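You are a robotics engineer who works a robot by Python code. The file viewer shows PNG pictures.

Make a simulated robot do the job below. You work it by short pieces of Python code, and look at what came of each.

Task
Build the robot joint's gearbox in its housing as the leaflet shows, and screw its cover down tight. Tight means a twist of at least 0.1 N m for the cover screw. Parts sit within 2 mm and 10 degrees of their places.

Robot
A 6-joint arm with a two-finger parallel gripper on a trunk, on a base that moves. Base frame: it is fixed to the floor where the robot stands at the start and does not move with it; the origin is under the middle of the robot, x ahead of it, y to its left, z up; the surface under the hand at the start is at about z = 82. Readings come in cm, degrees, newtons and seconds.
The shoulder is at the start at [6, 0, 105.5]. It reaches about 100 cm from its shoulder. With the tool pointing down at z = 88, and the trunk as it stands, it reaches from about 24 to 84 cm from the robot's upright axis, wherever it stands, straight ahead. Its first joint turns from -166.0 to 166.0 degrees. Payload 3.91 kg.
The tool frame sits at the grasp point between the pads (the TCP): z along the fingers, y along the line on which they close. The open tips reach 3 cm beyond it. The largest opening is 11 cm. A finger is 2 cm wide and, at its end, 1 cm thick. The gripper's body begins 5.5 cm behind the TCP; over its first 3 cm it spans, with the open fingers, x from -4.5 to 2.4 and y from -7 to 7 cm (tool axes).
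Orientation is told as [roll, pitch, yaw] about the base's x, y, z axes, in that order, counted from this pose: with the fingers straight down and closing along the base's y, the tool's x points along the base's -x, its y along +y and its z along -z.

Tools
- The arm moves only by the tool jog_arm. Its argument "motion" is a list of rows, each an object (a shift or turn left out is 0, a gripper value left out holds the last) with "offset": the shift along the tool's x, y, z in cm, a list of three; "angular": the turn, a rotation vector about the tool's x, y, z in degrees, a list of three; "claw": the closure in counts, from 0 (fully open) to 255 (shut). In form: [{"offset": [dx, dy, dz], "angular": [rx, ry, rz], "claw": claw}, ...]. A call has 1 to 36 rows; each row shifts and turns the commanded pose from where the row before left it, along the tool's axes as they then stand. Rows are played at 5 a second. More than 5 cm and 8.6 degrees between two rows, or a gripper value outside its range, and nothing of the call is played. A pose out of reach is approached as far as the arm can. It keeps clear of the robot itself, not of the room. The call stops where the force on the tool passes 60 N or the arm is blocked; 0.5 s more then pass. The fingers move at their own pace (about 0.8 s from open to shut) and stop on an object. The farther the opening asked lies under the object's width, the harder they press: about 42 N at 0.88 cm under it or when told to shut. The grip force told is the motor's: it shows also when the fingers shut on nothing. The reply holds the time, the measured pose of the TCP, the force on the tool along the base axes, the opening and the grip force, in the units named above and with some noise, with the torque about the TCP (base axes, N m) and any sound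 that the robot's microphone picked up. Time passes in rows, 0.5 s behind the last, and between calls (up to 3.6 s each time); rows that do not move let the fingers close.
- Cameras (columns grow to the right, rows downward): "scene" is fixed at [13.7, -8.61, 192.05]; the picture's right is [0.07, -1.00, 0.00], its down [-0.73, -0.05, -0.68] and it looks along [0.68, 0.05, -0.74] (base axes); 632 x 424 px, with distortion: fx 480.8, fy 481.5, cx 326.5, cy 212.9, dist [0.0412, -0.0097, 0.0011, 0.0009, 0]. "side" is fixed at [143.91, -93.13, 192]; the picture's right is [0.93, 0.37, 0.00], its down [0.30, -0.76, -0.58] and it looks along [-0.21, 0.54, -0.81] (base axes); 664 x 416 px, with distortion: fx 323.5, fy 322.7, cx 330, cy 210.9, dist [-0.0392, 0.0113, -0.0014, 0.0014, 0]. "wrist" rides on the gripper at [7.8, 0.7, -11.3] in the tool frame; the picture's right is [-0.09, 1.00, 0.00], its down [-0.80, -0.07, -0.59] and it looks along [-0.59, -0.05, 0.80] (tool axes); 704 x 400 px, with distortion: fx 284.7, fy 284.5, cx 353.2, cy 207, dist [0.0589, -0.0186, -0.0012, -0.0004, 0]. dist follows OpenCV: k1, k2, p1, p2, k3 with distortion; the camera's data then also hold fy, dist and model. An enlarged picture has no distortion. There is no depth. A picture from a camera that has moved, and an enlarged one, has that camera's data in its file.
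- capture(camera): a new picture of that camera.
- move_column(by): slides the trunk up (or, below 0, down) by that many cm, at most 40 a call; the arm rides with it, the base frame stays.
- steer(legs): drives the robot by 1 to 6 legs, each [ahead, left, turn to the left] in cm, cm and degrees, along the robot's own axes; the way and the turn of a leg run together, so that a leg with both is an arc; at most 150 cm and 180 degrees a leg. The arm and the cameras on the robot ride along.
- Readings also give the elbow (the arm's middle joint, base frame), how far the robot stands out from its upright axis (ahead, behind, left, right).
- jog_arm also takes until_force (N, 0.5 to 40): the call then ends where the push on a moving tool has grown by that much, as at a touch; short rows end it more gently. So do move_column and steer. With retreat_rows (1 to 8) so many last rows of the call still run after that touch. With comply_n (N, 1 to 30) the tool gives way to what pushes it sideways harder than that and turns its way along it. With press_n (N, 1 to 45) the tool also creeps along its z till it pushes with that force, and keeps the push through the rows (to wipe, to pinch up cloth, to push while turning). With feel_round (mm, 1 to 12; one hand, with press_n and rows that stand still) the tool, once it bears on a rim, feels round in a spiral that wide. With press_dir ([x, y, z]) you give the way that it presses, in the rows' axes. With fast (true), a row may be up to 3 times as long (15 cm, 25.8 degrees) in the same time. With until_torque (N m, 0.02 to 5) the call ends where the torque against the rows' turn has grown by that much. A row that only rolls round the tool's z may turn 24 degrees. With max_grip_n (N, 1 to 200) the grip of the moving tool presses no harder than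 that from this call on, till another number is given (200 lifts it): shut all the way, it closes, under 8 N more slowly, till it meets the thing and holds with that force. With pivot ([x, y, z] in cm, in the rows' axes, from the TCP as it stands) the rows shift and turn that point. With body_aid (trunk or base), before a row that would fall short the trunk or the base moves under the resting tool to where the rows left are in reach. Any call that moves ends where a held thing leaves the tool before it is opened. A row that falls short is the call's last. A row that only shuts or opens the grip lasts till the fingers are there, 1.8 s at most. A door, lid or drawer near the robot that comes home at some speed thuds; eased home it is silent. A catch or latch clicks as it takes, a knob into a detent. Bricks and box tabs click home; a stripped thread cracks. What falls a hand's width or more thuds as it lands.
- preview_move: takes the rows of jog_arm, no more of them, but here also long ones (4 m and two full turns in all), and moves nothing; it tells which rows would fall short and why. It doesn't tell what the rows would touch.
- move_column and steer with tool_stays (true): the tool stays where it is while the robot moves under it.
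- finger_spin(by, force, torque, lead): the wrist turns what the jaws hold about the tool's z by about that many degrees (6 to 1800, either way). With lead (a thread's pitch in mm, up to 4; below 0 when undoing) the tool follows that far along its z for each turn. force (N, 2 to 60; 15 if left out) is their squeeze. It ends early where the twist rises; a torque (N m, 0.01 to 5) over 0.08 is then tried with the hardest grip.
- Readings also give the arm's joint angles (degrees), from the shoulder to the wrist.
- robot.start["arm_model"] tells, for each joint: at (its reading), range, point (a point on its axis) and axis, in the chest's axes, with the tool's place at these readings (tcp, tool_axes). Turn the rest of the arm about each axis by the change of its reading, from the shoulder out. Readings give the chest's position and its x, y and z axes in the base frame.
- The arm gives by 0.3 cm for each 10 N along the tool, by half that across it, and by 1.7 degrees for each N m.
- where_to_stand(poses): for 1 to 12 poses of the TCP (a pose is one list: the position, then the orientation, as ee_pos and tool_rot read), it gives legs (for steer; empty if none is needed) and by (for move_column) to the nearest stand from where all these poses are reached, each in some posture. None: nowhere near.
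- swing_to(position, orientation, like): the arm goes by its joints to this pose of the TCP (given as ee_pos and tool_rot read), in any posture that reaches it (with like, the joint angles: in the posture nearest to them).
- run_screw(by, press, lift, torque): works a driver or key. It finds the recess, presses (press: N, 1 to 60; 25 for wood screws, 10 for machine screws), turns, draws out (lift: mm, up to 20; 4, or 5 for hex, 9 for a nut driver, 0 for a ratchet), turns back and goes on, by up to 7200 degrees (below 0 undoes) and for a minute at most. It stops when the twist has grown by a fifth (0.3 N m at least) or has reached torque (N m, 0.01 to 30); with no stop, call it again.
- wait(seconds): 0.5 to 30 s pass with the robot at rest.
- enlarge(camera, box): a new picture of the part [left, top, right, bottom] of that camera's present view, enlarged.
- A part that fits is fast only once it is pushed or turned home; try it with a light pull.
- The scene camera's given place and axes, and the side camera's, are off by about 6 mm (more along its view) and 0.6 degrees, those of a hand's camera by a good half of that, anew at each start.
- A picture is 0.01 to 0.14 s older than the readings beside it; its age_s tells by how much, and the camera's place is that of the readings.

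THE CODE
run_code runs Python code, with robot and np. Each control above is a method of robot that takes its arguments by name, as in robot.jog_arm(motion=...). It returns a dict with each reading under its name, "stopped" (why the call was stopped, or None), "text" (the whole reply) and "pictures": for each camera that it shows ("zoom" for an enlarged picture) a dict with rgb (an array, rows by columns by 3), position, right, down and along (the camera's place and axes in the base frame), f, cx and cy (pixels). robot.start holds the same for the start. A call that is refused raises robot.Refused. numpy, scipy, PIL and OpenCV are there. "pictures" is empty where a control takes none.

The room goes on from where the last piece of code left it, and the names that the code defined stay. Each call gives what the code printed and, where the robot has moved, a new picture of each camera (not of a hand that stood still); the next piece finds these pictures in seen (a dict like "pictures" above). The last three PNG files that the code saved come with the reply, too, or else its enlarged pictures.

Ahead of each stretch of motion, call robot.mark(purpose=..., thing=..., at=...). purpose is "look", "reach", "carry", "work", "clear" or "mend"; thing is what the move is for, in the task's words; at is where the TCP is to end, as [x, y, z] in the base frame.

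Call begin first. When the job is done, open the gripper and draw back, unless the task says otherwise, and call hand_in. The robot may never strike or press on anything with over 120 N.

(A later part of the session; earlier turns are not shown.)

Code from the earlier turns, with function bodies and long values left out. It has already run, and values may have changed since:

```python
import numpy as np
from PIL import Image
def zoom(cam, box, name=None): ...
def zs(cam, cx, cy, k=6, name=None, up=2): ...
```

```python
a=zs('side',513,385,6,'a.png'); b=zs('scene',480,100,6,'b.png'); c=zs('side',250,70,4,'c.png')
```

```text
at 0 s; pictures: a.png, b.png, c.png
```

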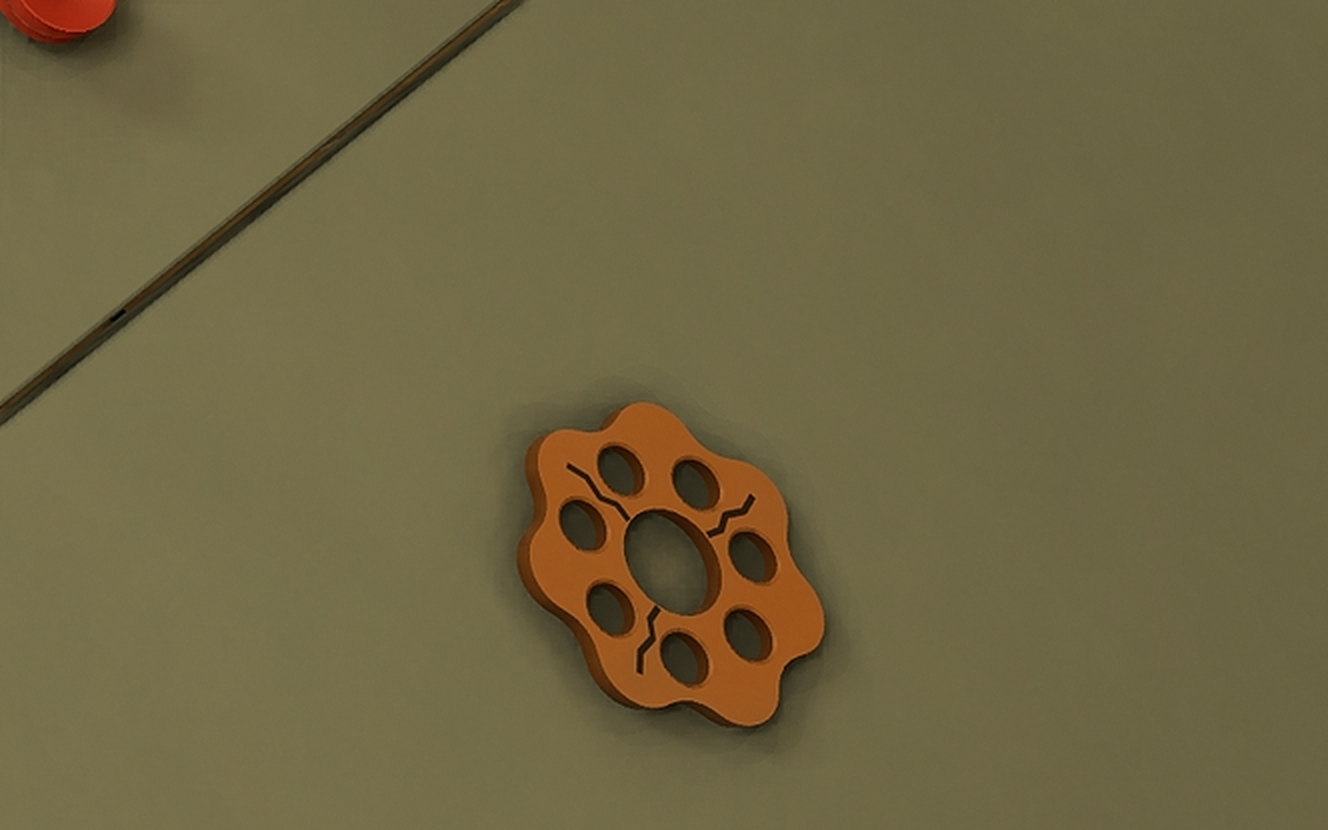

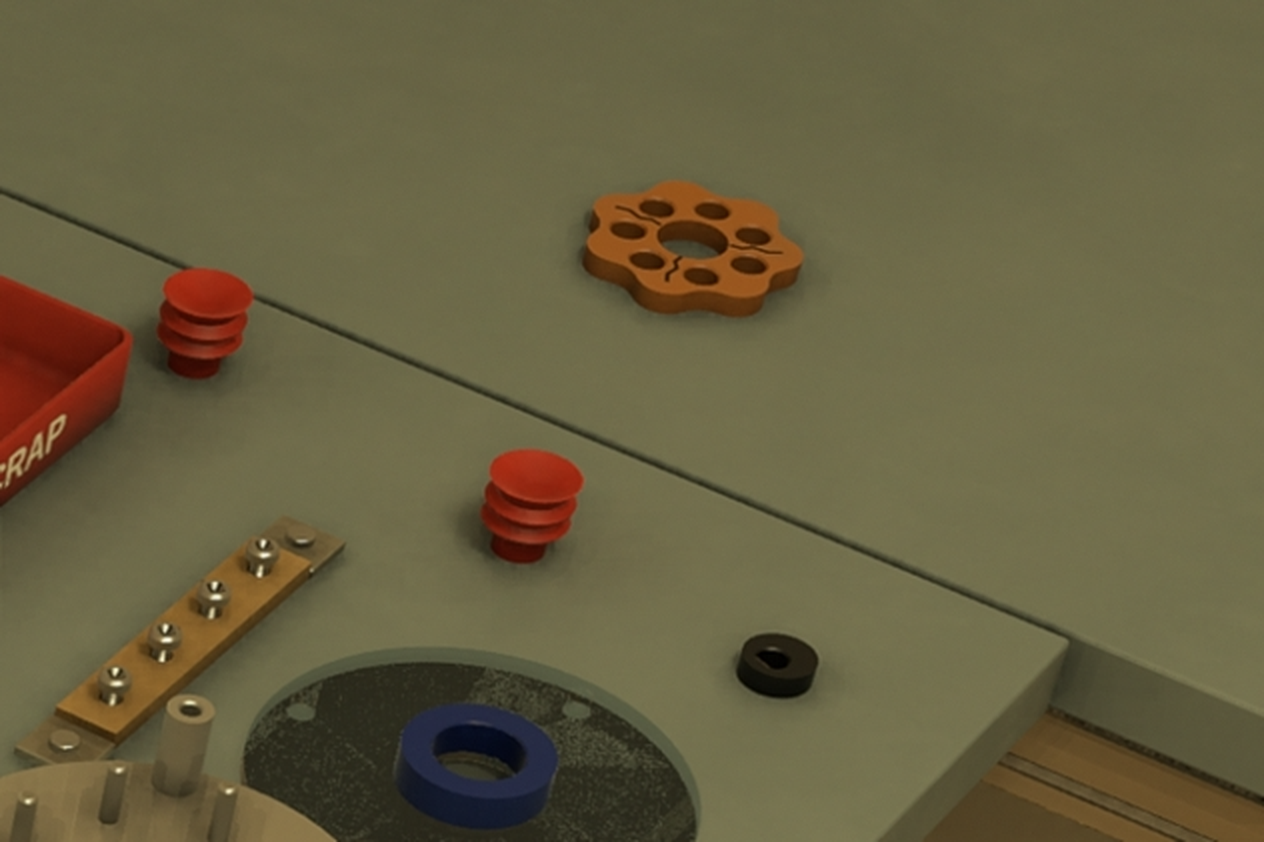

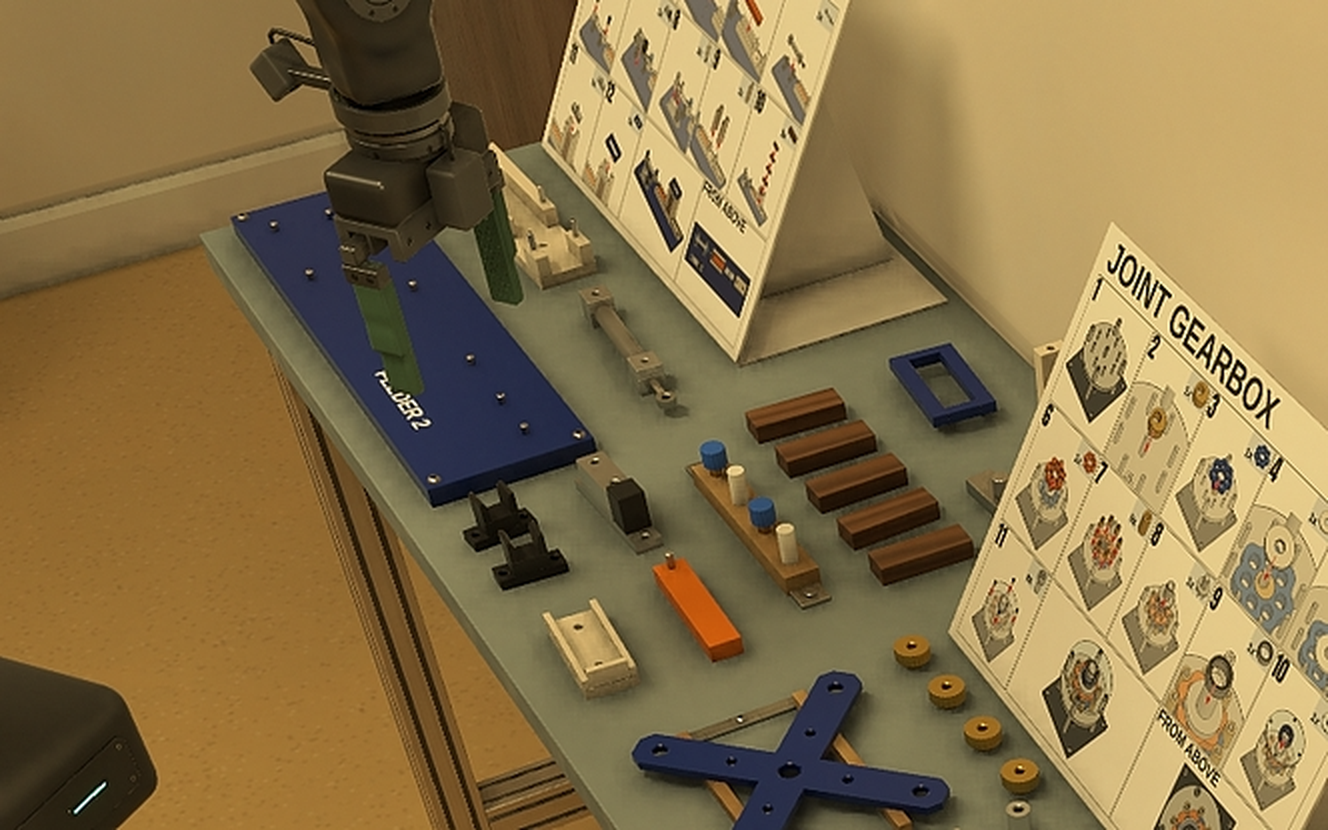

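```python
import cv2, pickle
from scipy.spatial.transform import Rotation as Rot
from scipy.optimize import least_squares
np.set_printoptions(precision=3, suppress=True, linewidth=160)
Z={}
for n,a in dict(S1=('scene',438,140,6),S2=('scene',405,185,6),S3=('scene',255,230,6),S4=('scene',285,290,6),S5=('scene',220,350,5),S6=('scene',480,100,6),
                D1=('side',400,280,6),D2=('side',355,228,6),D3=('side',345,155,6),D4=('side',285,130,6),D5=('side',470,320,4),D6=('side',480,280,6)).items():
    Z[n]=zs(*a); Z[n]['cam']=a[0]
    print(n, Z[n]['f'],Z[n]['cx'],Z[n]['cy'],Z[n]['rgb'].shape, Z[n]['position'],Z[n]['right'],Z[n]['down'],Z[n]['along'])
M={
'post0':[('S1',617,494),('D1',423,146)],'post1':[('S1',437,321),('D1',707,104)],'post2':[('S1',685,237),('D1',797,372)],'post3':[('S1',869,404),('D1',499,417)],
'ps0':[('S1',682,765),('D1',281,300)],'ps1':[('S1',904,547),('D1',529,635)],'shaft':[('S1',649,378),('D1',603,265)],
'sc0':[('S1',609,208),('D1',1112,596)],'sc1':[('S1',659,163),('D1',1183,682)],'sc2':[('S1',708,121),('D1',1256,768)],'sc3':[('S1',757,79),('D5',547,384)],
'b0':[('S2',337,110),('D2',1089,406)],'b1':[('S2',330,201),('D2',977,365)],'washer':[('S2',888,345),('D2',710,714)],'orange':[('S2',723,490),('D2',564,508)],'blue':[('S2',522,683),('D2',411,306)],
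'out':[('S2',554,55),('D2',1026,483)],'rs0':[('S2',952,298),('D2',771,808)],'rs1':[('S2',396,833),('D2',328,216)],
'b2':[('S3',544,170),('D3',852,280)],'b3':[('S3',469,443),('D3',637,218)],'g0':[('S3',652,574),('D3',499,271)],'g1':[('S3',928,504),('D3',502,392)],'g2':[('S3',1080,377),('D3',576,477)],
'b4':[('S4',457,75),('D4',1030,615)],'b5':[('S4',543,210),('D4',920,631)],'b6':[('S4',1039,383),('D4',702,801)],'b7':[('S4',783,657),('D4',590,668)],
'qs0':[('S4',427,810),('D4',589,541)],'qs1':[('S4',749,503),('D4',702,689)],'qh':[('S4',408,406),('D4',744,481)],
'brass':[('S5',1000,513),('D4',397,469)],'black':[('S6',778,656),('D5',387,725)],'cover':[('S1',973,277),('D5',280,407)],
}
CC={'scene':np.zeros(6),'side':np.zeros(6)}
def camRT(p,cc=None):
    R=np.array([p['right'],p['down'],p['along']]).T
    U,_,Vt=np.linalg.svd(R); R=U@Vt
    t=np.array(p['position'],float)
    if 'cam' in p and p['cam'] in CC:
        c=(cc or CC)[p['cam']]
        R=Rot.from_rotvec(np.radians(c[3:])).as_matrix()@R; t=t+c[:3]
    return R,t
def proj(p,X,cc=None):
    R,t=camRT(p,cc); Y=(np.atleast_2d(X)-t)@R
    return np.c_[p['f']*Y[:,0]/Y[:,2]+p['cx'],p['f']*Y[:,1]/Y[:,2]+p['cy']]
def ray(p,u,v,cc=None):
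    R,t=camRT(p,cc); d=R@np.array([(u-p['cx'])/p['f'],(v-p['cy'])/p['f'],1]); return t,d/np.linalg.norm(d)
def onz(p,u,v,z):
    t,d=ray(p,u,v); return t+d*(z-t[2])/d[2]
def tri(rays):
    A=np.zeros((3,3));b=np.zeros(3)
    for t,d in rays:
        P=np.eye(3)-np.outer(d,d);A+=P;b+=P@t
    return np.linalg.solve(A,b)
h=lambda U:U/2-0.25
names=list(M)
X0=np.array([tri([ray(Z[n],h(u),h(v)) for n,u,v in M[k]]) for k in names])
def res(x):
    cc={'scene':x[:6],'side':x[6:12]}; X=x[12:].reshape(-1,3); r=[]
    for k,Xk in zip(names,X):
        for n,u,v in M[k]: r+=list((proj(Z[n],Xk,cc)[0]-[h(u),h(v)])/0.7)
    r+=list(x[:3]/0.5)+list(x[3:6]/0.4)+list(x[6:9]/0.5)+list(x[9:12]/0.4)
    zb=[X[names.index('b%d'%i)][2] for i in range(8)]
    r+=list((np.array(zb)-np.mean(zb))/0.03)
    zb=[X[names.index('post%d'%i)][2] for i in range(4)]
    r+=list((np.array(zb)-np.mean(zb))/0.03)
    return np.array(r)
s=least_squares(res,np.r_[np.zeros(12),X0.ravel()],loss='soft_l1')
CC={'scene':s.x[:6],'side':s.x[6:12]}; P=dict(zip(names,s.x[12:].reshape(-1,3)))
print(CC)
r=res(s.x)
for i,k in enumerate(names): print(k,P[k],X0[i],r[4*i:4*i+4]*0.7)
Image.new('RGB',(8,8)).save('a.png')
```

```text
S1 2876.2 -347.8 645.1 (421, 632, 3) [ 13.7   -8.61 192.05] [ 0.069 -0.998  0.   ] [-0.734 -0.051 -0.677] [ 0.675  0.047 -0.736]
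S2 2872.9 -151.5 376.9 (421, 632, 3) [ 13.7   -8.61 192.05] [ 0.069 -0.998  0.   ] [-0.734 -0.051 -0.677] [ 0.675  0.047 -0.736]
S3 2876.2 743.1 108.7 (421, 632, 3) [ 13.7   -8.61 192.05] [ 0.069 -0.998  0.   ] [-0.734 -0.051 -0.677] [ 0.675  0.047 -0.736]
S4 2882.9 564.5 -249.9 (421, 632, 3) [ 13.7   -8.61 192.05] [ 0.069 -0.998  0.   ] [-0.734 -0.051 -0.677] [ 0.675  0.047 -0.736]
S5 2408.0 846.5 -470.4 (421, 632, 3) [ 13.7   -8.61 192.05] [ 0.069 -0.998  0.   ] [-0.734 -0.051 -0.677] [ 0.675  0.047 -0.736]
S6 2879.6 -596.1 882.1 (421, 632, 3) [ 13.7   -8.61 192.05] [ 0.069 -0.998  0.   ] [-0.734 -0.051 -0.677] [ 0.675  0.047 -0.736]
D1 1900.1 -82.4 -202.9 (415, 664, 3) [143.91 -93.13 192.  ] [0.931 0.366 0.   ] [ 0.298 -0.758 -0.581] [-0.213  0.54  -0.814]
D2 1923.0 183.1 104.8 (415, 664, 3) [143.91 -93.13 192.  ] [0.931 0.366 0.   ] [ 0.298 -0.758 -0.581] [-0.213  0.54  -0.814]
D3 1923.0 242.8 541.2 (415, 664, 3) [143.91 -93.13 192.  ] [0.931 0.366 0.   ] [ 0.298 -0.758 -0.581] [-0.213  0.54  -0.814]
D4 1904.7 599.5 687.4 (415, 664, 3) [143.91 -93.13 192.  ] [0.931 0.366 0.   ] [ 0.298 -0.758 -0.581] [-0.213  0.54  -0.814]
D5 1240.7 -214.5 -220.1 (415, 664, 3) [143.91 -93.13 192.  ] [0.931 0.366 0.   ] [ 0.298 -0.758 -0.581] [-0.213  0.54  -0.814]
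D6 1880.0 -549.8 -201.2 (415, 664, 3) [143.91 -93.13 192.  ] [0.931 0.366 0.   ] [ 0.298 -0.758 -0.581] [-0.213  0.54  -0.814]
{'scene': array([-0.079, -0.129,  0.432, -0.055, -0.162, -0.398]), 'side': array([ 0.079,  0.129, -0.432,  0.099,  0.041,  0.027])}
post0 [141.    -37.606  89.795] [141.124 -36.79   88.617] [ 0.098  0.056  0.084 -0.101]
post1 [148.536 -33.137  89.796] [148.764 -32.239  88.529] [-0.068 -0.093 -0.088  0.065]
post2 [153.026 -40.665  89.794] [153.36  -39.807  88.445] [-0.269 -0.366 -0.33   0.233]
post3 [145.457 -45.11   89.8  ] [145.671 -44.335  88.562] [ 0.08   0.221  0.17  -0.05 ]
ps0 [138.157 -40.396  82.401] [138.271 -39.64   81.197] [-0.335 -0.281 -0.382  0.311]
ps1 [148.246 -47.944  82.399] [148.534 -47.204  81.049] [ 0.023  0.019  0.023 -0.019]
shaft [147.    -39.143  89.243] [147.224 -38.307  87.981] [-0.176 -0.163 -0.183  0.165]
sc0 [163.975 -40.62   82.725] [164.528 -39.726  81.167] [-0.322 -0.312 -0.305  0.283]
sc1 [166.402 -42.44   82.734] [167.015 -41.551  81.137] [ 0.079  0.076  0.073 -0.069]
sc2 [168.799 -44.221  82.718] [169.472 -43.341  81.08 ] [-0.095 -0.092 -0.087  0.081]
sc3 [171.152 -46.026  82.749] [171.89  -45.152  81.072] [-0.088 -0.085 -0.121  0.113]
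b0 [140.989 -19.456  83.223] [141.072 -18.527  82.028] [ 0.2    0.411  0.39  -0.198]
b1 [137.043 -19.217  83.218] [137.079 -18.315  82.048] [ 0.411  0.343  0.472 -0.524]
washer [132.798 -34.74   82.534] [132.822 -33.973  81.406] [ 0.077  0.067  0.089 -0.077]
orange [125.99  -29.663  83.241] [125.922 -28.901  82.206] [ 0.003  0.002  0.003 -0.003]
blue [118.434 -23.993  83.214] [118.277 -23.25   82.265] [ 0.166  0.147  0.224 -0.192]
out [139.959 -25.287  86.51 ] [140.041 -24.394  85.338] [-0.027 -0.027 -0.031  0.03 ]
rs0 [135.582 -36.854  81.878] [135.649 -36.088  80.707] [ 0.04   0.035  0.046 -0.039]
rs1 [114.059 -20.721  81.963] [113.864 -19.99   81.053] [ 0.079  0.07   0.109 -0.095]
b2 [114.672  22.061  83.218] [114.426  23.038  82.266] [ 0.029 -0.008 -0.    -0.069]
b3 [105.266  22.306  83.224] [104.94   23.192  82.376] [-0.011  0.13   0.153  0.095]
g0 [101.196  17.019  83.46 ] [100.859  17.848  82.647] [-0.047 -0.052 -0.081  0.083]
g1 [103.84   10.582  83.457] [103.526  11.401  82.634] [-0.088 -0.093 -0.145  0.146]
g2 [108.225   7.297  83.451] [107.942   8.135  82.592] [-0.068 -0.072 -0.108  0.109]
b4 [95.088 12.144 83.21 ] [94.74  12.907 82.424] [-0.02  -0.274 -0.395 -0.122]
b5 [91.323  9.605 83.219] [90.947 10.319 82.506] [-0.122 -0.126 -0.232  0.212]
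b6 [87.262 -2.222 83.222] [86.879 -1.601 82.576] [-0.001  0.077  0.107  0.06 ]
b7 [79.813  2.819 83.219] [79.402  3.403 82.611] [ 0.067  0.051  0.113 -0.121]
qs0 [75.976 10.125 82.558] [75.544 10.709 81.957] [ 0.056  0.052  0.111 -0.1  ]
qs1 [84.146  4.06  82.49 ] [83.743  4.678 81.837] [ 0.138  0.127  0.266 -0.236]
qh [83.114 11.171 87.22 ] [82.697 11.816 86.603] [-0.024 -0.024 -0.046  0.044]
brass [66.178 11.347 82.288] [65.733 11.871 81.758] [-0.123 -0.109 -0.225  0.194]
black [167.422 -62.03   82.103] [168.136 -61.379  80.437] [ 0.336  0.275  0.473 -0.369]
cover [160.479 -51.427  83.187] [161.005 -50.664  81.659] [ 0.005  0.004  0.007 -0.006]
at 0 s; pictures: a.png
```

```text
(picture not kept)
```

```python
from PIL import ImageDraw
from scipy.ndimage import map_coordinates, gaussian_filter
def rect(p,c,z,half,n=900,ang=0,grid=1.0):
    # top view; picture right = direction ang, up = ang+90
    s=np.linspace(-half,half,n); a,b=np.meshgrid(s,-s)
    ca,sa=np.cos(np.radians(ang)),np.sin(np.radians(ang))
    X=np.c_[c[0]+ca*a.ravel()-sa*b.ravel(),c[1]+sa*a.ravel()+ca*b.ravel(),np.full(n*n,z)]
    uv=proj(p,X).astype(np.float32)
    im=cv2.remap(p['rgb'],uv[:,0].reshape(n,n),uv[:,1].reshape(n,n),cv2.INTER_CUBIC)
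    im=Image.fromarray(im)
    if grid:
        d=ImageDraw.Draw(im)
        g=np.arange(-int(half/grid),int(half/grid)+1)*grid
        for x in g:
            for y in g:
                px=(x+half)/(2*half)*(n-1);py=(half-y)/(2*half)*(n-1)
                k=6 if (x==0 and y==0) else 2
                d.line([px-k,py,px+k,py],fill=(0,255,255));d.line([px,py-k,px,py+k],fill=(0,255,255))
    return im
def hcat(ims):
    W=sum(i.width for i in ims);H=max(i.height for i in ims);o=Image.new('RGB',(W,H));x=0
    for i in ims:o.paste(i,(x,0));x+=i.width
    return o
def vcat(ims):
    W=max(i.width for i in ims);H=sum(i.height for i in ims);o=Image.new('RGB',(W,H));x=0
    for i in ims:o.paste(i,(0,x));x+=i.height
    return o
def stackz(cam,cx,cy,k=6,n=4):
    ps=[zs(cam,cx,cy,k) for i in range(n)]
    p=dict(ps[0]); p['rgb']=np.mean([q['rgb'] for q in ps],0).round().astype(np.uint8); p['cam']=cam; return p
BA=-36.8
eu=np.array([np.cos(np.radians(BA)),np.sin(np.radians(BA)),0]); ev=np.array([-eu[1],eu[0],0])
uv=lambda X:np.array([X[0]*eu[0]+X[1]*eu[1],X[0]*ev[0]+X[1]*ev[1]]+list(X[2:]))
xy=lambda u,v,z=0:u*eu+v*ev+np.array([0,0,z])
HC=np.mean([P['post%d'%i] for i in range(4)],0); print(HC,uv(HC))
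pins={0:[(571,458),(513,160)],1:[(504,391),(618,145)],2:[(523,328),(713,202)],3:[(613,296),(744,299)],4:[(723,317),(693,381)],5:[(792,378),(586,398)],6:[(775,446),(489,337)],7:[(684,479),(461,238)]}
for k,(a,b) in pins.items():
    X=tri([ray(Z['S1'],h(a[0]),h(a[1])),ray(Z['D1'],h(b[0]),h(b[1]))]); d=uv(X-HC); print(k,d,np.hypot(*d[:2]),np.degrees(np.arctan2(d[1],d[0])))
for i in range(4):
    d=uv(P['post%d'%i]-HC); print(d,np.hypot(*d[:2]),np.degrees(np.arctan2(d[1],d[0])))
hcat([rect(Z['S1'],HC,87.3,8,800,BA),rect(Z['D1'],HC,87.3,8,800,BA)]).save('a.png')
def crop(p,X,half,k=6,gam=1.0):
    u,v=proj(p,X)[0]; n=int(2*half*k)
    Mx=np.array([[1/k,0,u-half],[0,1/k,v-half]])
    im=cv2.warpAffine(p['rgb'],Mx,(n,n),flags=cv2.INTER_CUBIC|cv2.WARP_INVERSE_MAP)
    if gam!=1: im=(255*(im/255.)**gam).astype(np.uint8)
    return Image.fromarray(im)
S1=stackz('scene',438,140);D1=stackz('side',400,280)
hcat([crop(S1,HC-[0,0,1.5],30,12),crop(D1,HC-[0,0,1.5],30,12)]).save('b.png')
S5=stackz('scene',258,359);D4=stackz('side',265,136);S6=stackz('scene',492,120);D5=stackz('side',435,361)
vcat([hcat([rect(S5,P['brass'],P['brass'][2],2,450,BA),rect(D4,P['brass'],P['brass'][2],2,450,BA)]),hcat([rect(S6,P['black'],P['black'][2],2,450,BA).point(lambda x:255*(x/255)**0.5),rect(D5,P['black'],P['black'][2],2,450,BA).point(lambda x:255*(x/255)**0.5)])]).save('c.png')
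for k in P: print(k,uv(P[k]))
print('bearing',uv(onz(Z['D3'],h(842),h(184),82.1)))
```

```text
[147.005 -39.13   89.796] [141.151  56.727  89.796]
0 [-4.207 -0.06  -0.835] 4.207807390154771 -179.17668826935454
1 [-2.936  2.947 -0.781] 4.160255345473977 134.89610497555222
2 [ 0.021  4.178 -0.865] 4.178421209807977 89.71224592918479
3 [ 2.955  2.944 -0.823] 4.171374890103336 44.887481497797395
4 [ 4.187  0.008 -0.822] 4.186561845544366 0.1027994977751107
5 [ 2.984 -2.975 -0.8  ] 4.21327012476681 -44.91138240547267
6 [-0.006 -4.185 -0.819] 4.184588419596258 -90.08422611877685
7 [-2.961 -2.977 -0.81 ] 4.198533619062699 -134.84743540260357
[-5.721 -2.377 -0.001] 6.195287997904246 -157.43952903725145
[-2.363  5.716 -0.001] 6.18487234879696 112.46341680377397
[ 5.741  2.377 -0.002] 6.21368449645261 22.493195681295955
[ 2.343 -5.716  0.003] 6.177634977419076 -67.70728030929514
post0 [135.43   54.35   89.795]
post1 [138.788  62.443  89.796]
post2 [146.892  59.104  89.794]
post3 [143.494  51.011  89.8  ]
ps0 [134.825  50.413  82.401]
ps1 [147.425  50.413  82.399]
shaft [141.156  56.713  89.243]
sc0 [155.632  65.699  82.725]
sc1 [158.665  65.695  82.734]
sc2 [161.652  65.706  82.718]
sc3 [164.618  65.67   82.749]
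b0 [124.549  68.877  83.223]
b1 [121.246  66.704  83.218]
washer [127.145  51.732  82.534]
orange [118.653  51.719  83.241]
blue [109.206  51.732  83.214]
out [127.217  63.59   86.51 ]
rs0 [130.641  51.707  81.878]
rs1 [103.743  51.732  81.963]
b2 [78.607 86.356 83.218]
b3 [70.928 80.918 83.224]
g0 [70.836 74.246 83.46 ]
g1 [76.809 70.676 83.457]
g2 [82.288 70.672 83.451]
b4 [68.866 66.684 83.21 ]
b5 [67.371 62.396 83.219]
b6 [71.204 50.492 83.222]
b7 [62.22  50.067 83.219]
qs0 [54.771 53.619 82.558]
qs1 [64.946 53.657 82.49 ]
qh [59.861 58.732 87.22 ]
brass [46.193 48.728 82.288]
black [171.217  50.62   82.103]
cover [159.306  54.952  83.187]
bearing [72.644 90.104 82.1  ]
at 0 s; pictures: a.png, b.png, c.png
```

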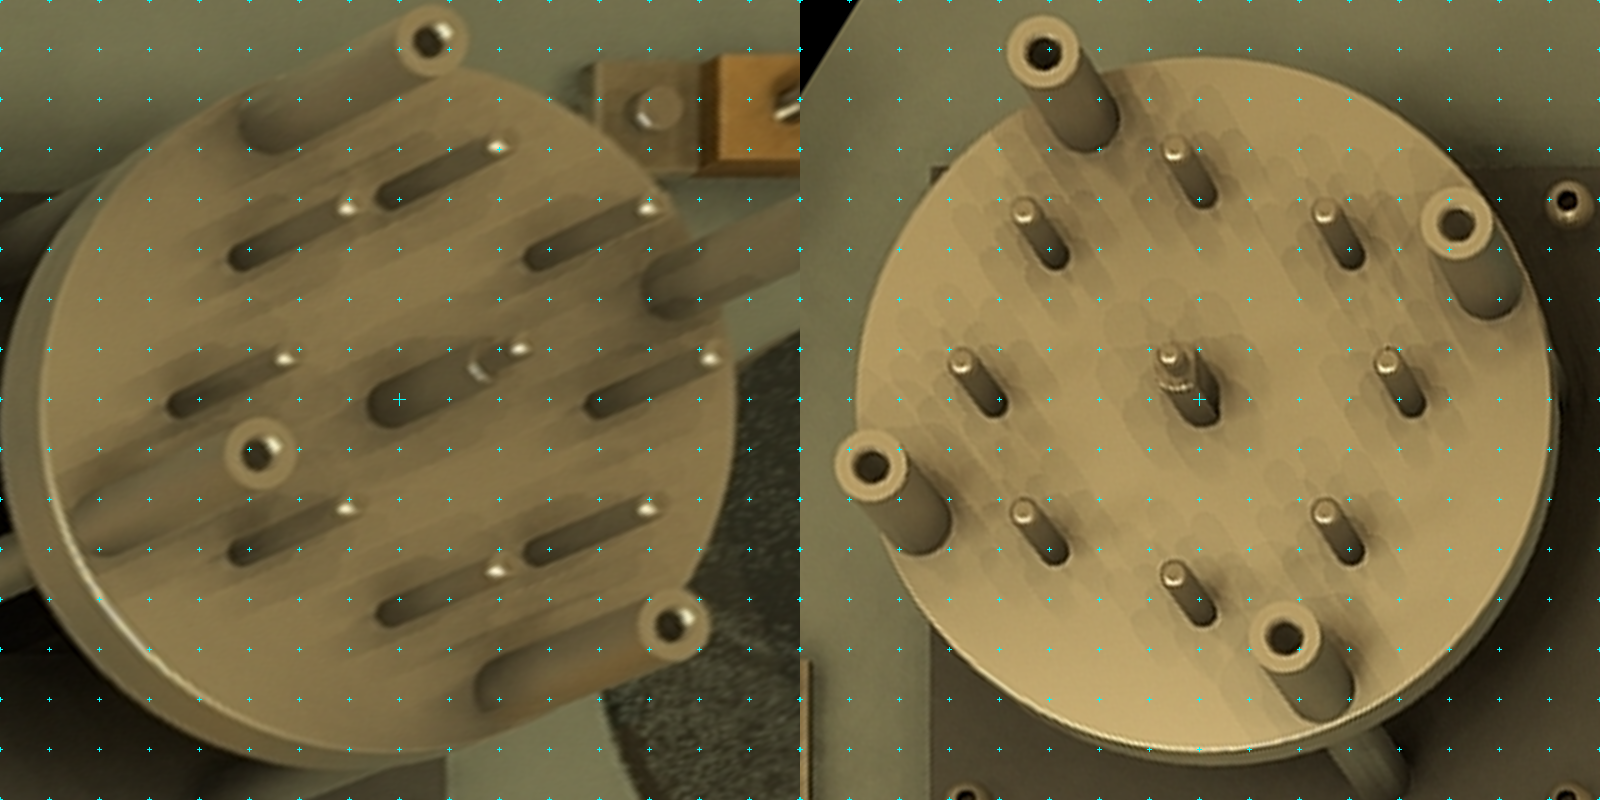

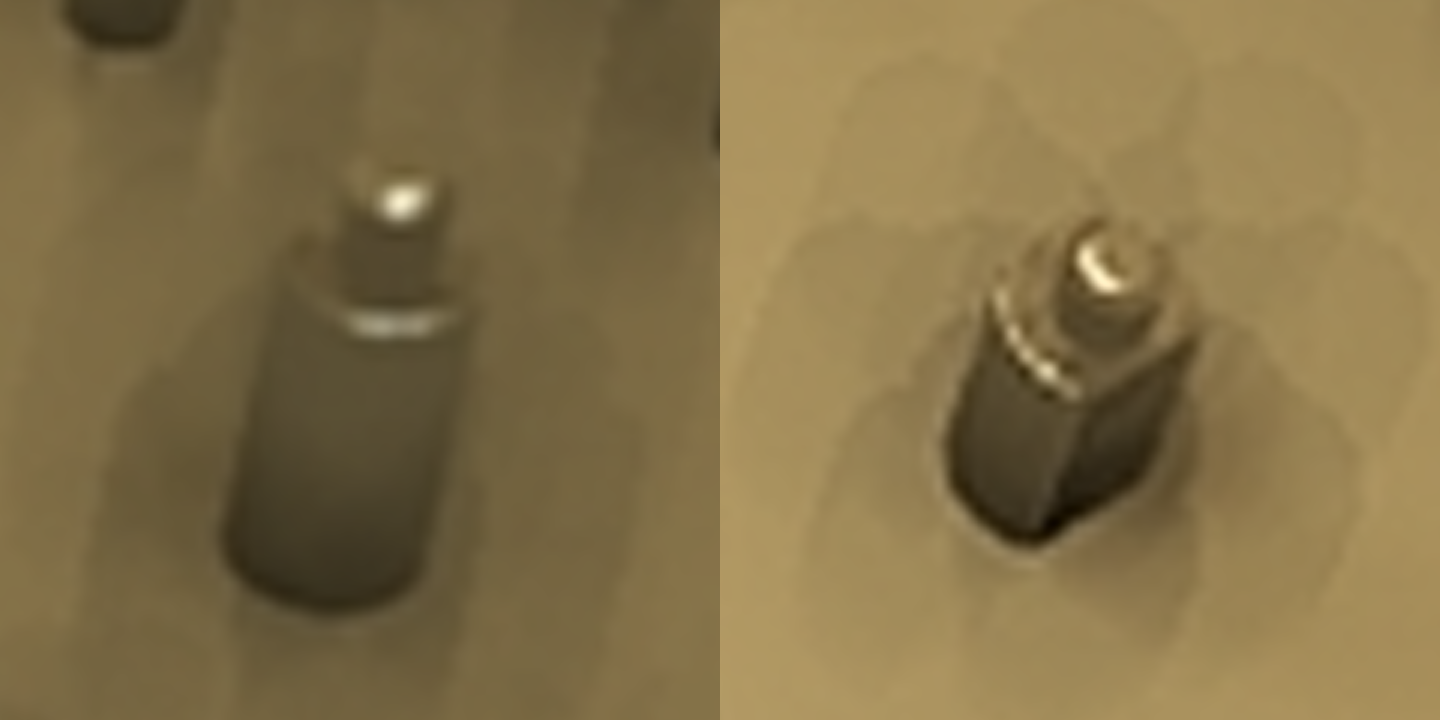

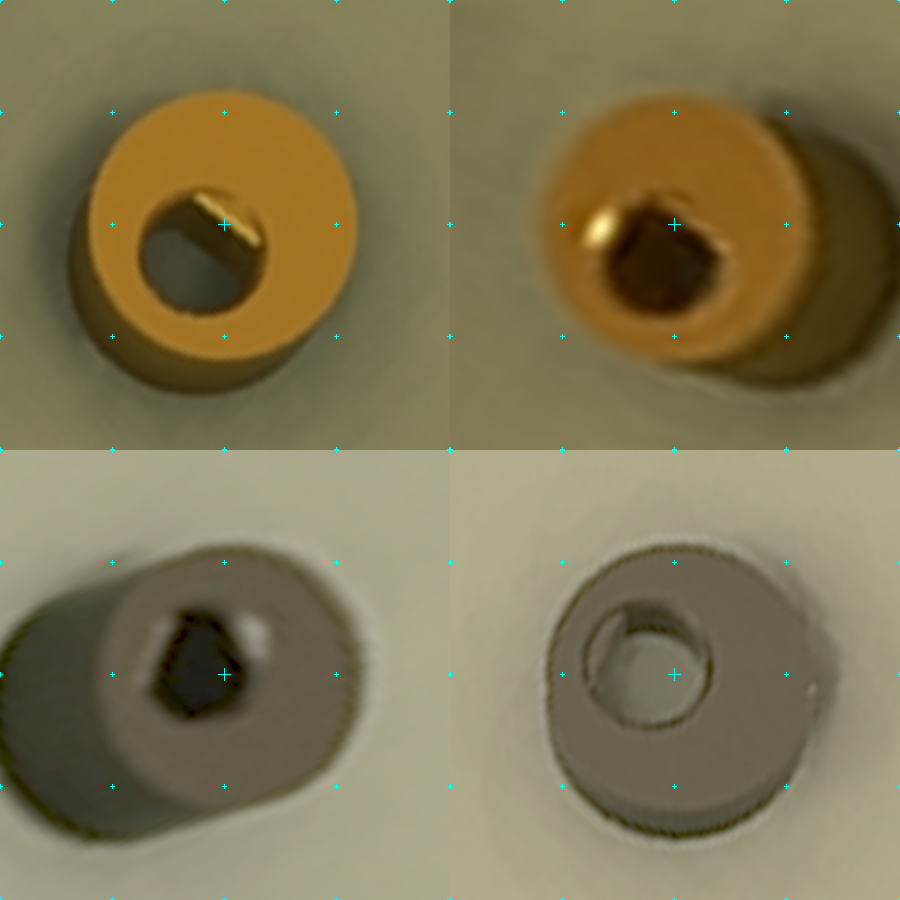

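```python
a=zs('side',220,55,6); b=zs('wrist',215,200,3); c=zs('wrist',490,190,3)
Image.fromarray(a['rgb']).resize((1328,830),Image.LANCZOS).save('a.png')
hcat([Image.fromarray(b['rgb']),Image.fromarray(c['rgb'])]).save('b.png')
print({k:v for k,v in b.items() if k!='rgb'})
D2=stackz('side',345,232)
rect(D2,P['orange'],83.23,15,1500,BA).crop((0,450,1500,1050)).save('c.png')
print({k:v for k,v in robot.start['pictures']['wrist'].items() if k!='rgb'})
```

```text
{'position': array([ 26.66,  35.26, 117.99]), 'right': array([ 0.087,  0.996, -0.002]), 'down': array([ 0.801, -0.069,  0.595]), 'along': array([ 0.592, -0.053, -0.804]), 'f': 849.5, 'cx': 751.1, 'cy': 218.9, 'age_s': 0.117}
{'position': array([ 26.66,  35.26, 117.99]), 'right': array([ 0.087,  0.996, -0.002]), 'down': array([ 0.801, -0.069,  0.595]), 'along': array([ 0.592, -0.053, -0.804]), 'f': 284.7, 'cx': 353.2, 'cy': 207.0, 'fy': 284.5, 'dist': array([ 0.059, -0.019, -0.001, -0.   ,  0.   ]), 'model': 'radial', 'age_s': 0.117}
at 0 s; pictures: a.png, b.png, c.png
```

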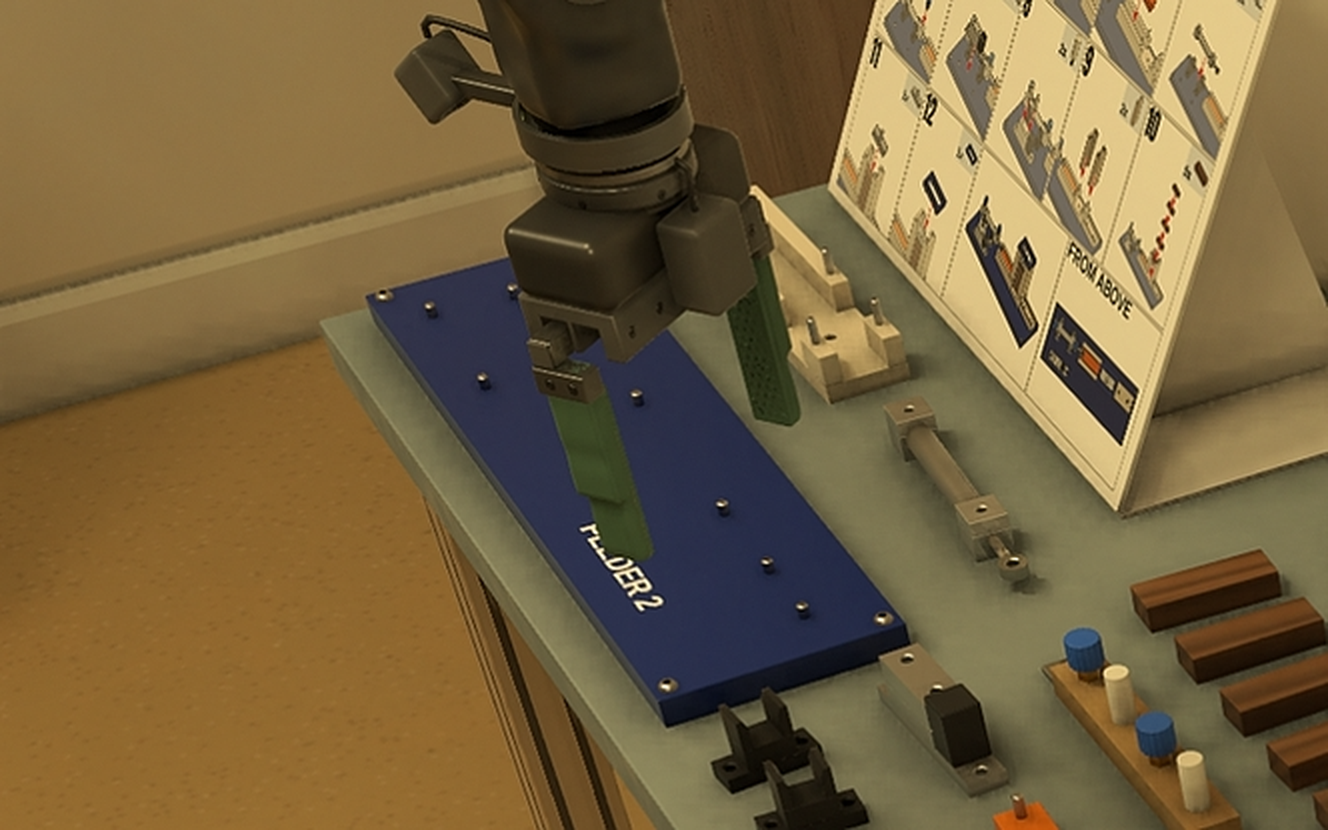

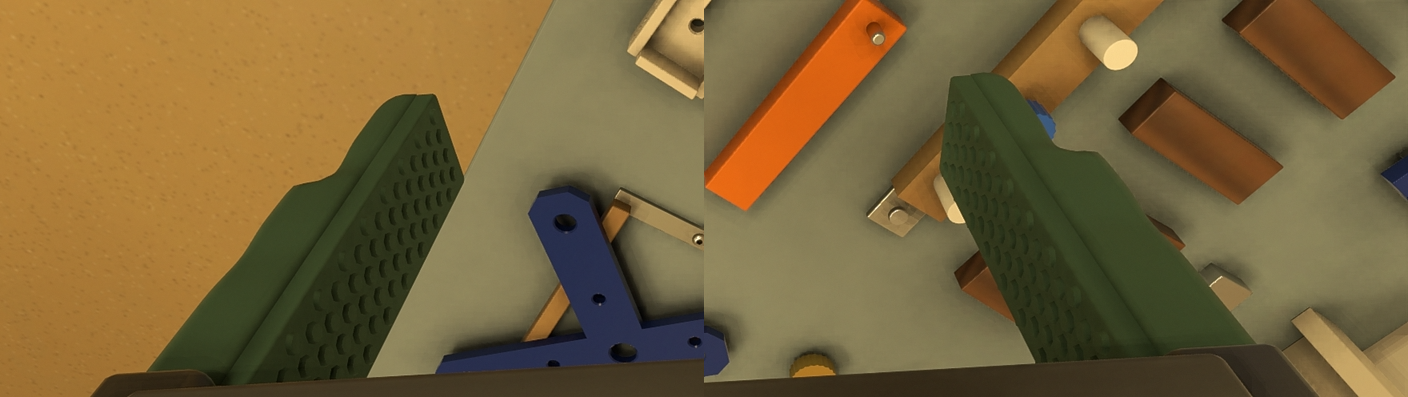

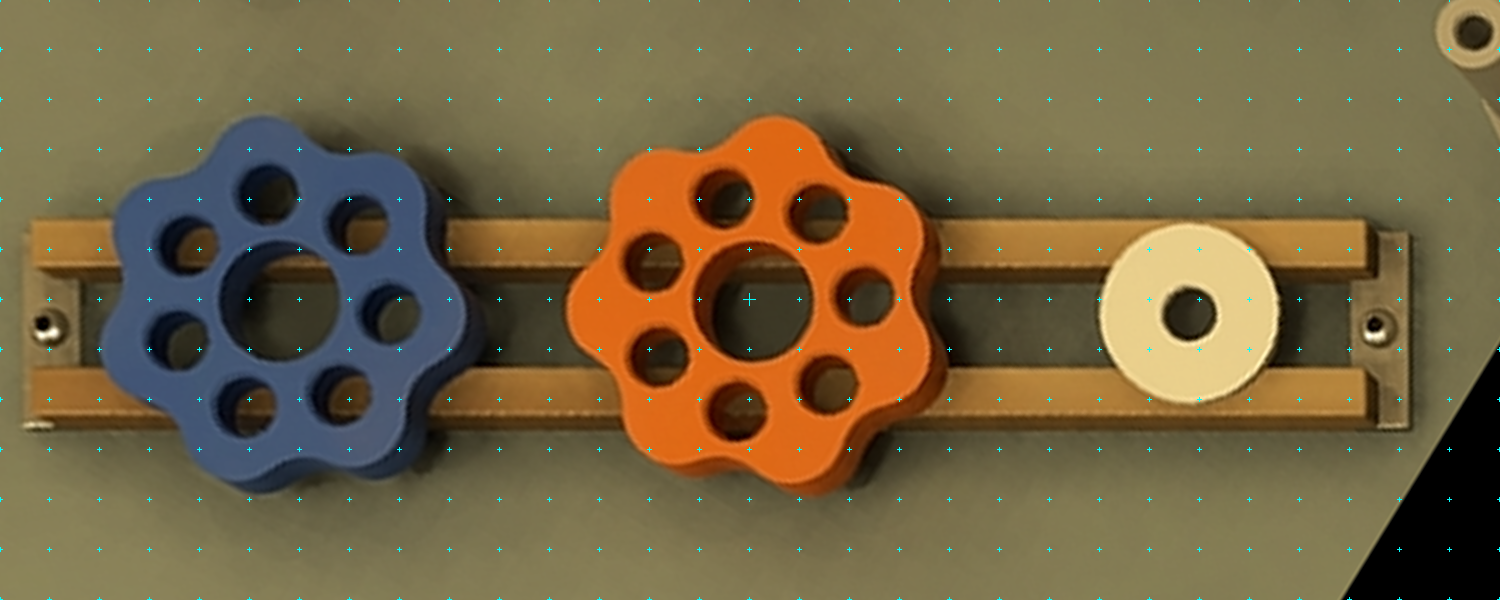

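```python
def rect2(p,u0,u1,v0,v1,z,s=10,grid=10):
    us=np.arange(u0,u1,1/s); vs=np.arange(v1,v0,-1/s); a,b=np.meshgrid(us,vs)
    X=a.ravel()[:,None]*eu+b.ravel()[:,None]*ev+[0,0,z]
    q=proj(p,X).astype(np.float32)
    im=Image.fromarray(cv2.remap(p['rgb'],q[:,0].reshape(a.shape),q[:,1].reshape(a.shape),cv2.INTER_CUBIC)); d=ImageDraw.Draw(im)
    for u in np.arange(np.ceil(u0/grid)*grid,u1,grid):
        d.text(((u-u0)*s+2,2),'%g'%u,fill=(0,255,255))
        for v in np.arange(np.ceil(v0/grid)*grid,v1,grid):
            x,y=(u-u0)*s,(v1-v)*s; d.line([x-3,y,x+3,y],fill=(0,255,255)); d.line([x,y-3,x,y+3],fill=(0,255,255))
            d.text((2,y),'%g'%v,fill=(0,255,255))
    return im
F1=zoom('scene',[0,0,632,424]);F1['cam']='scene';F2=zoom('side',[150,60,664,416]);F2['cam']='side'
rect2(F2,20,200,10,110,81.42,8).save('a.png')
rect2(F1,20,200,10,110,81.42,8).save('b.png')
# leaflet corners
raw=robot.start['pictures']
def rawray(cam,u,v):
    p=dict(raw[cam]);p['cam']=cam
    K=np.array([[p['f'],0,p['cx']],[0,p['fy'],p['cy']],[0,0,1]])
    x=cv2.undistortPoints(np.array([[[u,v]]],float),K,np.array(p['dist']))[0,0]
    R,t=camRT(p);d=R@np.r_[x,1];return t,d/np.linalg.norm(d)
for n,a,b in [('L1 TL',(44,266),(306,45)),('L1 TR',(201,171),(349,85)),('L1 BR',(251,262),(322,140)),('L1 BL',(119,365),(286,96)),('L2 TL',(309,99),(412,142)),('L2 TR',(386,46),(499,217)),('L2 BL',(346,181),(373,200)),('L2 BR',(414,139),(442,276))]:
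    print(n,uv(tri([rawray('scene',*a),rawray('side',*b)])))
b=zs('wrist',215,200,3); c=zs('wrist',490,190,3)
r=robot.capture(camera='wrist'); print(r.keys(), r['text'])
T0=np.array([[-1,0,0],[0,1,0],[0,0,-1.]])
def Rtool(rpy): return Rot.from_euler('xyz',rpy,degrees=True).as_matrix()@T0
Rt=Rtool(robot.start['tool_rot']);pt=np.array(robot.start['ee_pos'])
Rc,tc=camRT(b); print(Rt.T@Rc,Rt.T@(tc-pt))
for p,pts,y in [(b,[(433,95),(464,180),(413,95)],-5.5),(c,[(952-704,77),(940-704,165),(970-704,75)],5.5)]:
    for u_,v_ in pts:
        t,d=ray(p,u_,v_);t=Rt.T@(t-pt);d=Rt.T@d
        print(t+d*(y-t[1])/d[1], t+d*(3-t[2])/d[2])
```

```text
L1 TL [ 24.637  87.789 107.885]
L1 TR [ 66.006  86.387 107.928]
L1 BR [65.648 71.828 82.041]
L1 BL [23.922 73.317 82.17 ]
L2 TL [108.763  86.746 107.59 ]
L2 TR [150.153  87.566 107.792]
L2 BL [109.151  71.527  82.227]
L2 BR [150.058  72.669  76.627]
dict_keys(['stopped', 'text', 'taken', 'pictures']) taken
[[-0.085 -0.801 -0.593]
 [ 0.996 -0.069 -0.051]
 [ 0.    -0.595  0.804]] [  7.971   0.736 -11.391]
[ 1.289 -5.5    2.023] [ 0.802 -5.954  3.   ]
[-0.574 -5.5    2.087] [-1.153 -5.922  3.   ]
[ 1.676 -5.5    1.304] [ 0.835 -6.333  3.   ]
[0.79  5.5   3.017] [0.798 5.494 3.   ]
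[-1.114  5.5    3.058] [-1.078  5.481  3.   ]
[1.258 5.5   2.1  ] [0.81  5.818 3.   ]
at 0 s; pictures: a.png, b.png
```

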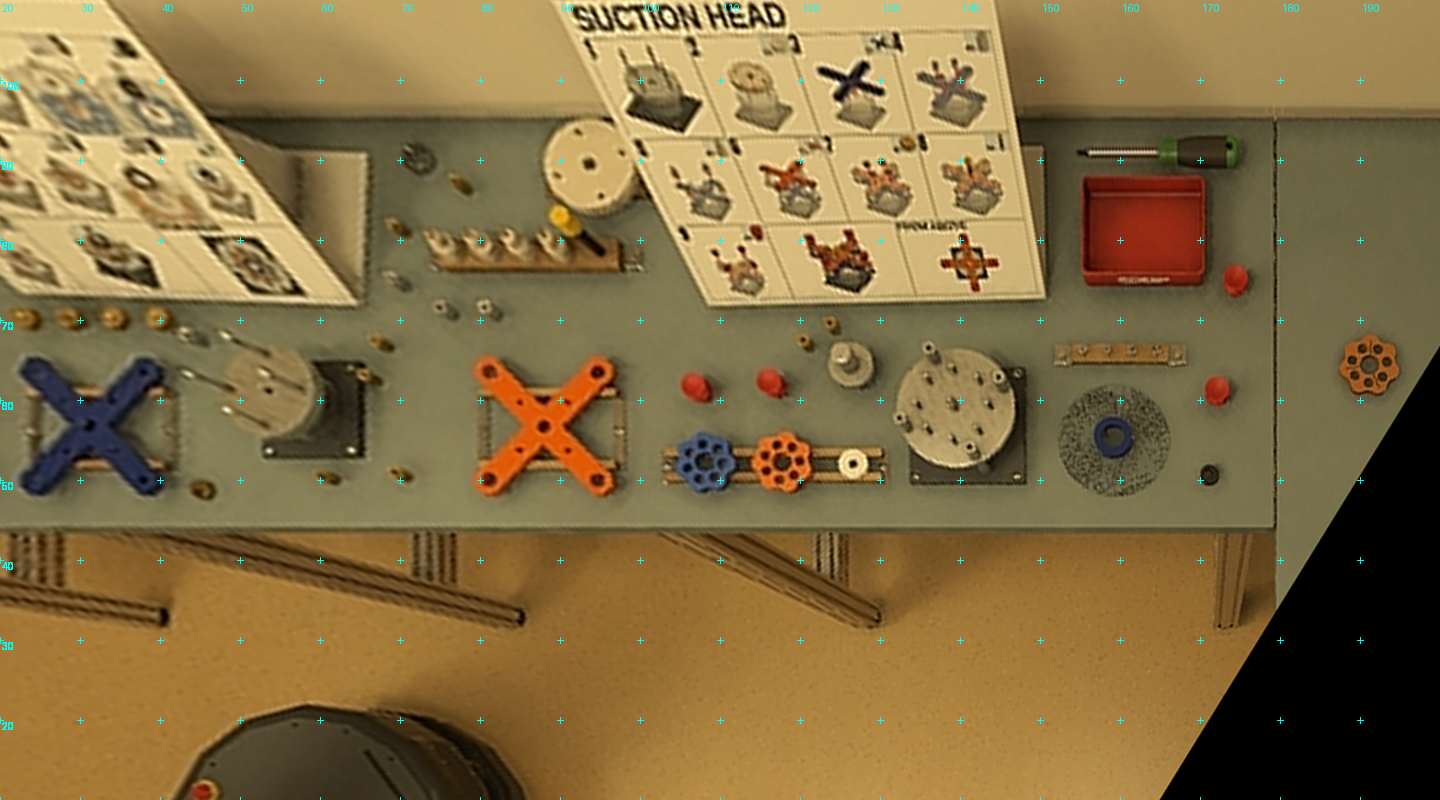

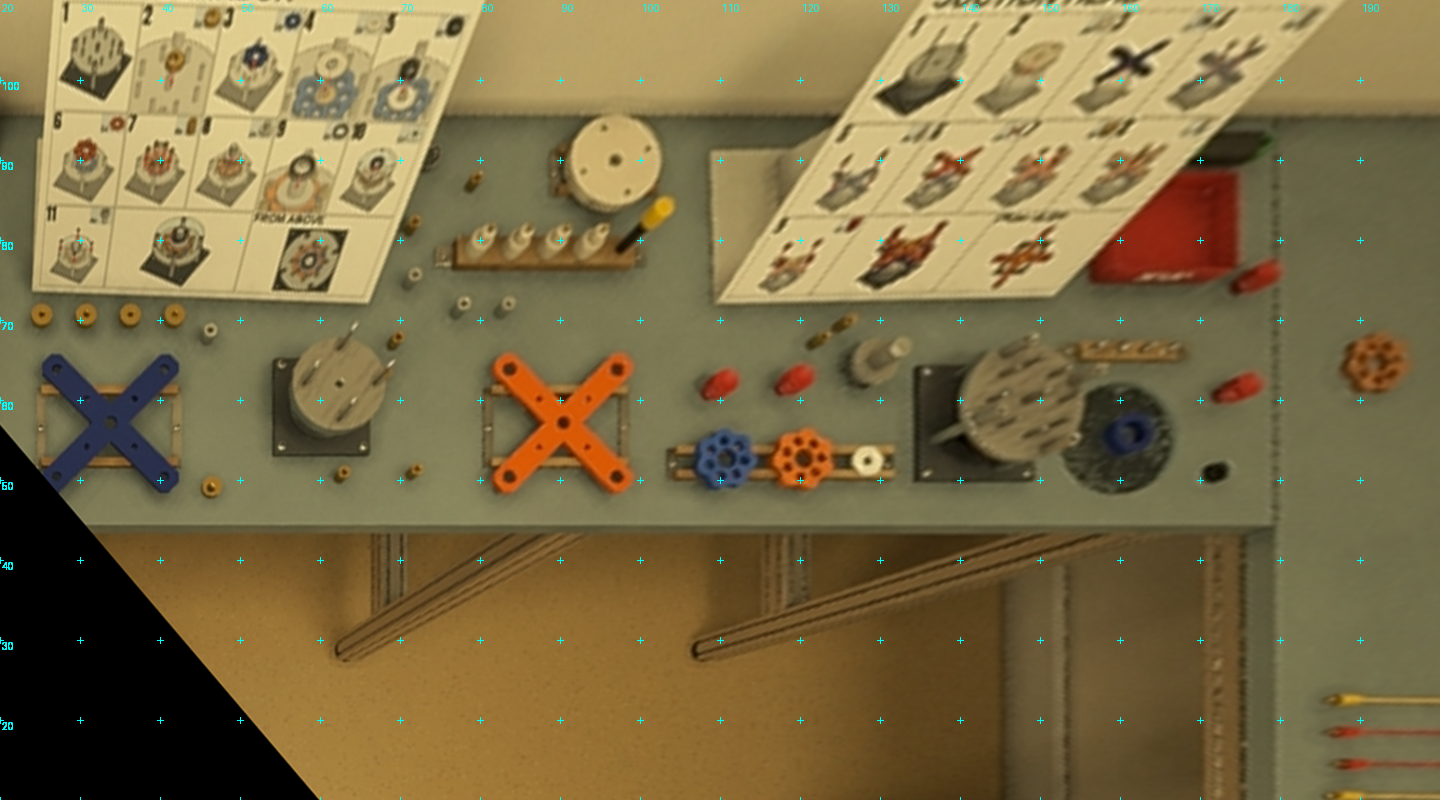

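```python
from scipy.spatial.transform import Slerp
for a in [(365,367),(457,255),(547,290)]:
    t,d=rawray('scene',*a); print('foot',uv(t+d*(0-t[2])/d[2]))
def Rpsi(psi,tilt=0,side=0):
    # psi: bench direction of the tool's -x; tilt>0: fingers point forward (hand leans back to the camera side)
    return Rot.from_euler('z',psi+BA,degrees=True).as_matrix()@Rot.from_euler('y',-tilt,degrees=True).as_matrix()@Rot.from_euler('x',side,degrees=True).as_matrix()@T0
def psi_of(R):
    y=R[:,1]; return (np.degrees(np.arctan2(y[1],y[0]))-90-BA+180)%360-180
claw=lambda w:float(np.clip(round(255*(1-w/11.0)),0,255))
ST={'p':np.array(robot.start['ee_pos'],float),'R':Rtool([0,0,0]),'claw':0,'last':robot.start}
LOG=[]
def upd(r,show=True,sync=False):
    ST['last']=r; LOG.append({k:v for k,v in r.items() if k!='pictures'})
    pm=np.array(r['ee_pos']);Rm=Rtool(r['tool_rot'])
    if sync or r.get('stopped'): ST['p']=pm.copy();ST['R']=Rm
    if show:
        print('t',r['time_s'],'uvz',uv(pm),'psi %.2f'%psi_of(Rm),'rot',r['tool_rot'],'cmd-meas',uv(ST['p']-pm),np.degrees(Rot.from_matrix(ST['R']@Rm.T).as_rotvec()),'F',r['ft_force'],'T',r['torque'],'w',r['width'],'gf',r['gripper_force'],'J',r['joint angles'])
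        if r.get('stopped'): print('STOPPED',r['stopped'])
        ex=[l for l in r['text'].split('\n') if l.split(':')[0] not in ('time_s','ee_pos','tool_rot','ft_force','torque','width','gripper_force','joint angles','elbow','trunk travel left (down, up)','robot x, y, heading','stands out','chest position','chest axes')]
        if ex: print(ex)
    return r
def plan(wps,v=4.2,w=8.0,acc=1.3,rnd=4.0,vend=None):
    # wps: list of (p,R or None,width or None); rounded corners, eased ends
    ps=[ST['p']];Rs=[ST['R']];cs=[ST['claw']]
    for p,R,wd in wps:
        ps.append(np.array(p,float));Rs.append(Rs[-1] if R is None else R);cs.append(cs[-1] if wd is None else claw(wd))
    ps=np.array(ps);n=len(ps)
    ang=[np.degrees(Rot.from_matrix(Rs[i].T@Rs[i+1]).magnitude()) for i in range(n-1)]
    L=np.array([max(np.linalg.norm(ps[i+1]-ps[i]),ang[i]*v/w,1e-3) for i in range(n-1)])
    S=np.r_[0,np.cumsum(L)]; sl=Slerp(S,Rot.from_matrix(np.array(Rs)))
    lin=lambda s:np.array([np.interp(s,S,ps[:,k]) for k in range(3)])
    def at(s):
        for i in range(1,n-1):
            r=min(rnd,L[i-1]*0.5,L[i]*0.5)
            if abs(s-S[i])<r:
                t=(s-S[i]+r)/(2*r); a,b,c=S[i]-r,S[i],S[i]+r
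                p=(1-t)**2*lin(a)+2*t*(1-t)*lin(b)+t*t*lin(c)
                Rb=sl(b); rv=(1-t)**2*(Rb.inv()*sl(a)).as_rotvec()+t*t*(Rb.inv()*sl(c)).as_rotvec()
                return p,(Rb*Rot.from_rotvec(rv)).as_matrix()
        return lin(s),sl(min(s,S[-1])).as_matrix()
    N=1
    while True:
        k=np.arange(N); sp=np.minimum(v,np.minimum((k+0.7)*acc,(N-k-0.3)*(vend or acc)))
        if sp.sum()>=S[-1]:break
        N+=1
    ss=np.cumsum(sp)*S[-1]/sp.sum()
    return [(*at(min(s,S[-1])),float(round(np.interp(s,S,cs)))) for s in ss]
def torows(poses):
    p,R=ST['p'],ST['R'];rows=[]
    for q,Q,c in poses:
        rows.append({'offset':[float(x) for x in R.T@(q-p)],'angular':[float(x) for x in np.degrees(Rot.from_matrix(R.T@Q).as_rotvec())],'claw':int(c)});p,R=q,Q
    return rows
def run(poses,show=True,**kw):
    for i in range(0,len(poses),36):
        ch=poses[i:i+36]; r=robot.jog_arm(motion=torows(ch),**kw)
        ST['p'],ST['R'],ST['claw']=ch[-1][0].copy(),ch[-1][1].copy(),ch[-1][2]
        upd(r,show)
        if r.get('stopped'):break
    return r
def go(wps,v=4.2,w=8.0,acc=1.3,rnd=4.0,vend=None,**kw): return run(plan(wps,v,w,acc,rnd,vend),**kw)
def prev(wps,**k):
    ps=plan(wps,**k); print(len(ps),'rows'); print(robot.preview_move(motion=torows(ps[:36]))['text'])
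def mark(purpose,thing,at): robot.mark(purpose=purpose,thing=thing,at=[round(float(x),1) for x in at])
ZT=81.42
hov=np.r_[P['brass'][:2],ZT+3+4.5]
prev([(hov+[0,0,8],Rpsi(90),4.2),(hov,None,None)])
W0=[zoom('wrist',[230,170,465,303])]; Image.fromarray(W0[0]['rgb']).save('a.png')
print(robot.where_to_stand(poses=[list(xy(72.6,90.1,84.6))+[0,0,90+BA],list(xy(171.2,50.6,84.6))+[0,0,BA],list(xy(141.2,56.7,92))+[0,0,0]]))
```

```text
foot [95.497 47.173  0.   ]
foot [172.606  47.751   0.   ]
foot [181.734   5.318   0.   ]
15 rows
every row is in reach
{'stopped': None, 'text': 'legs: None\nby: None', 'legs': None, 'by': None, 'pictures': {}}
at 0 s; pictures: scene, wrist, side, a.png
```

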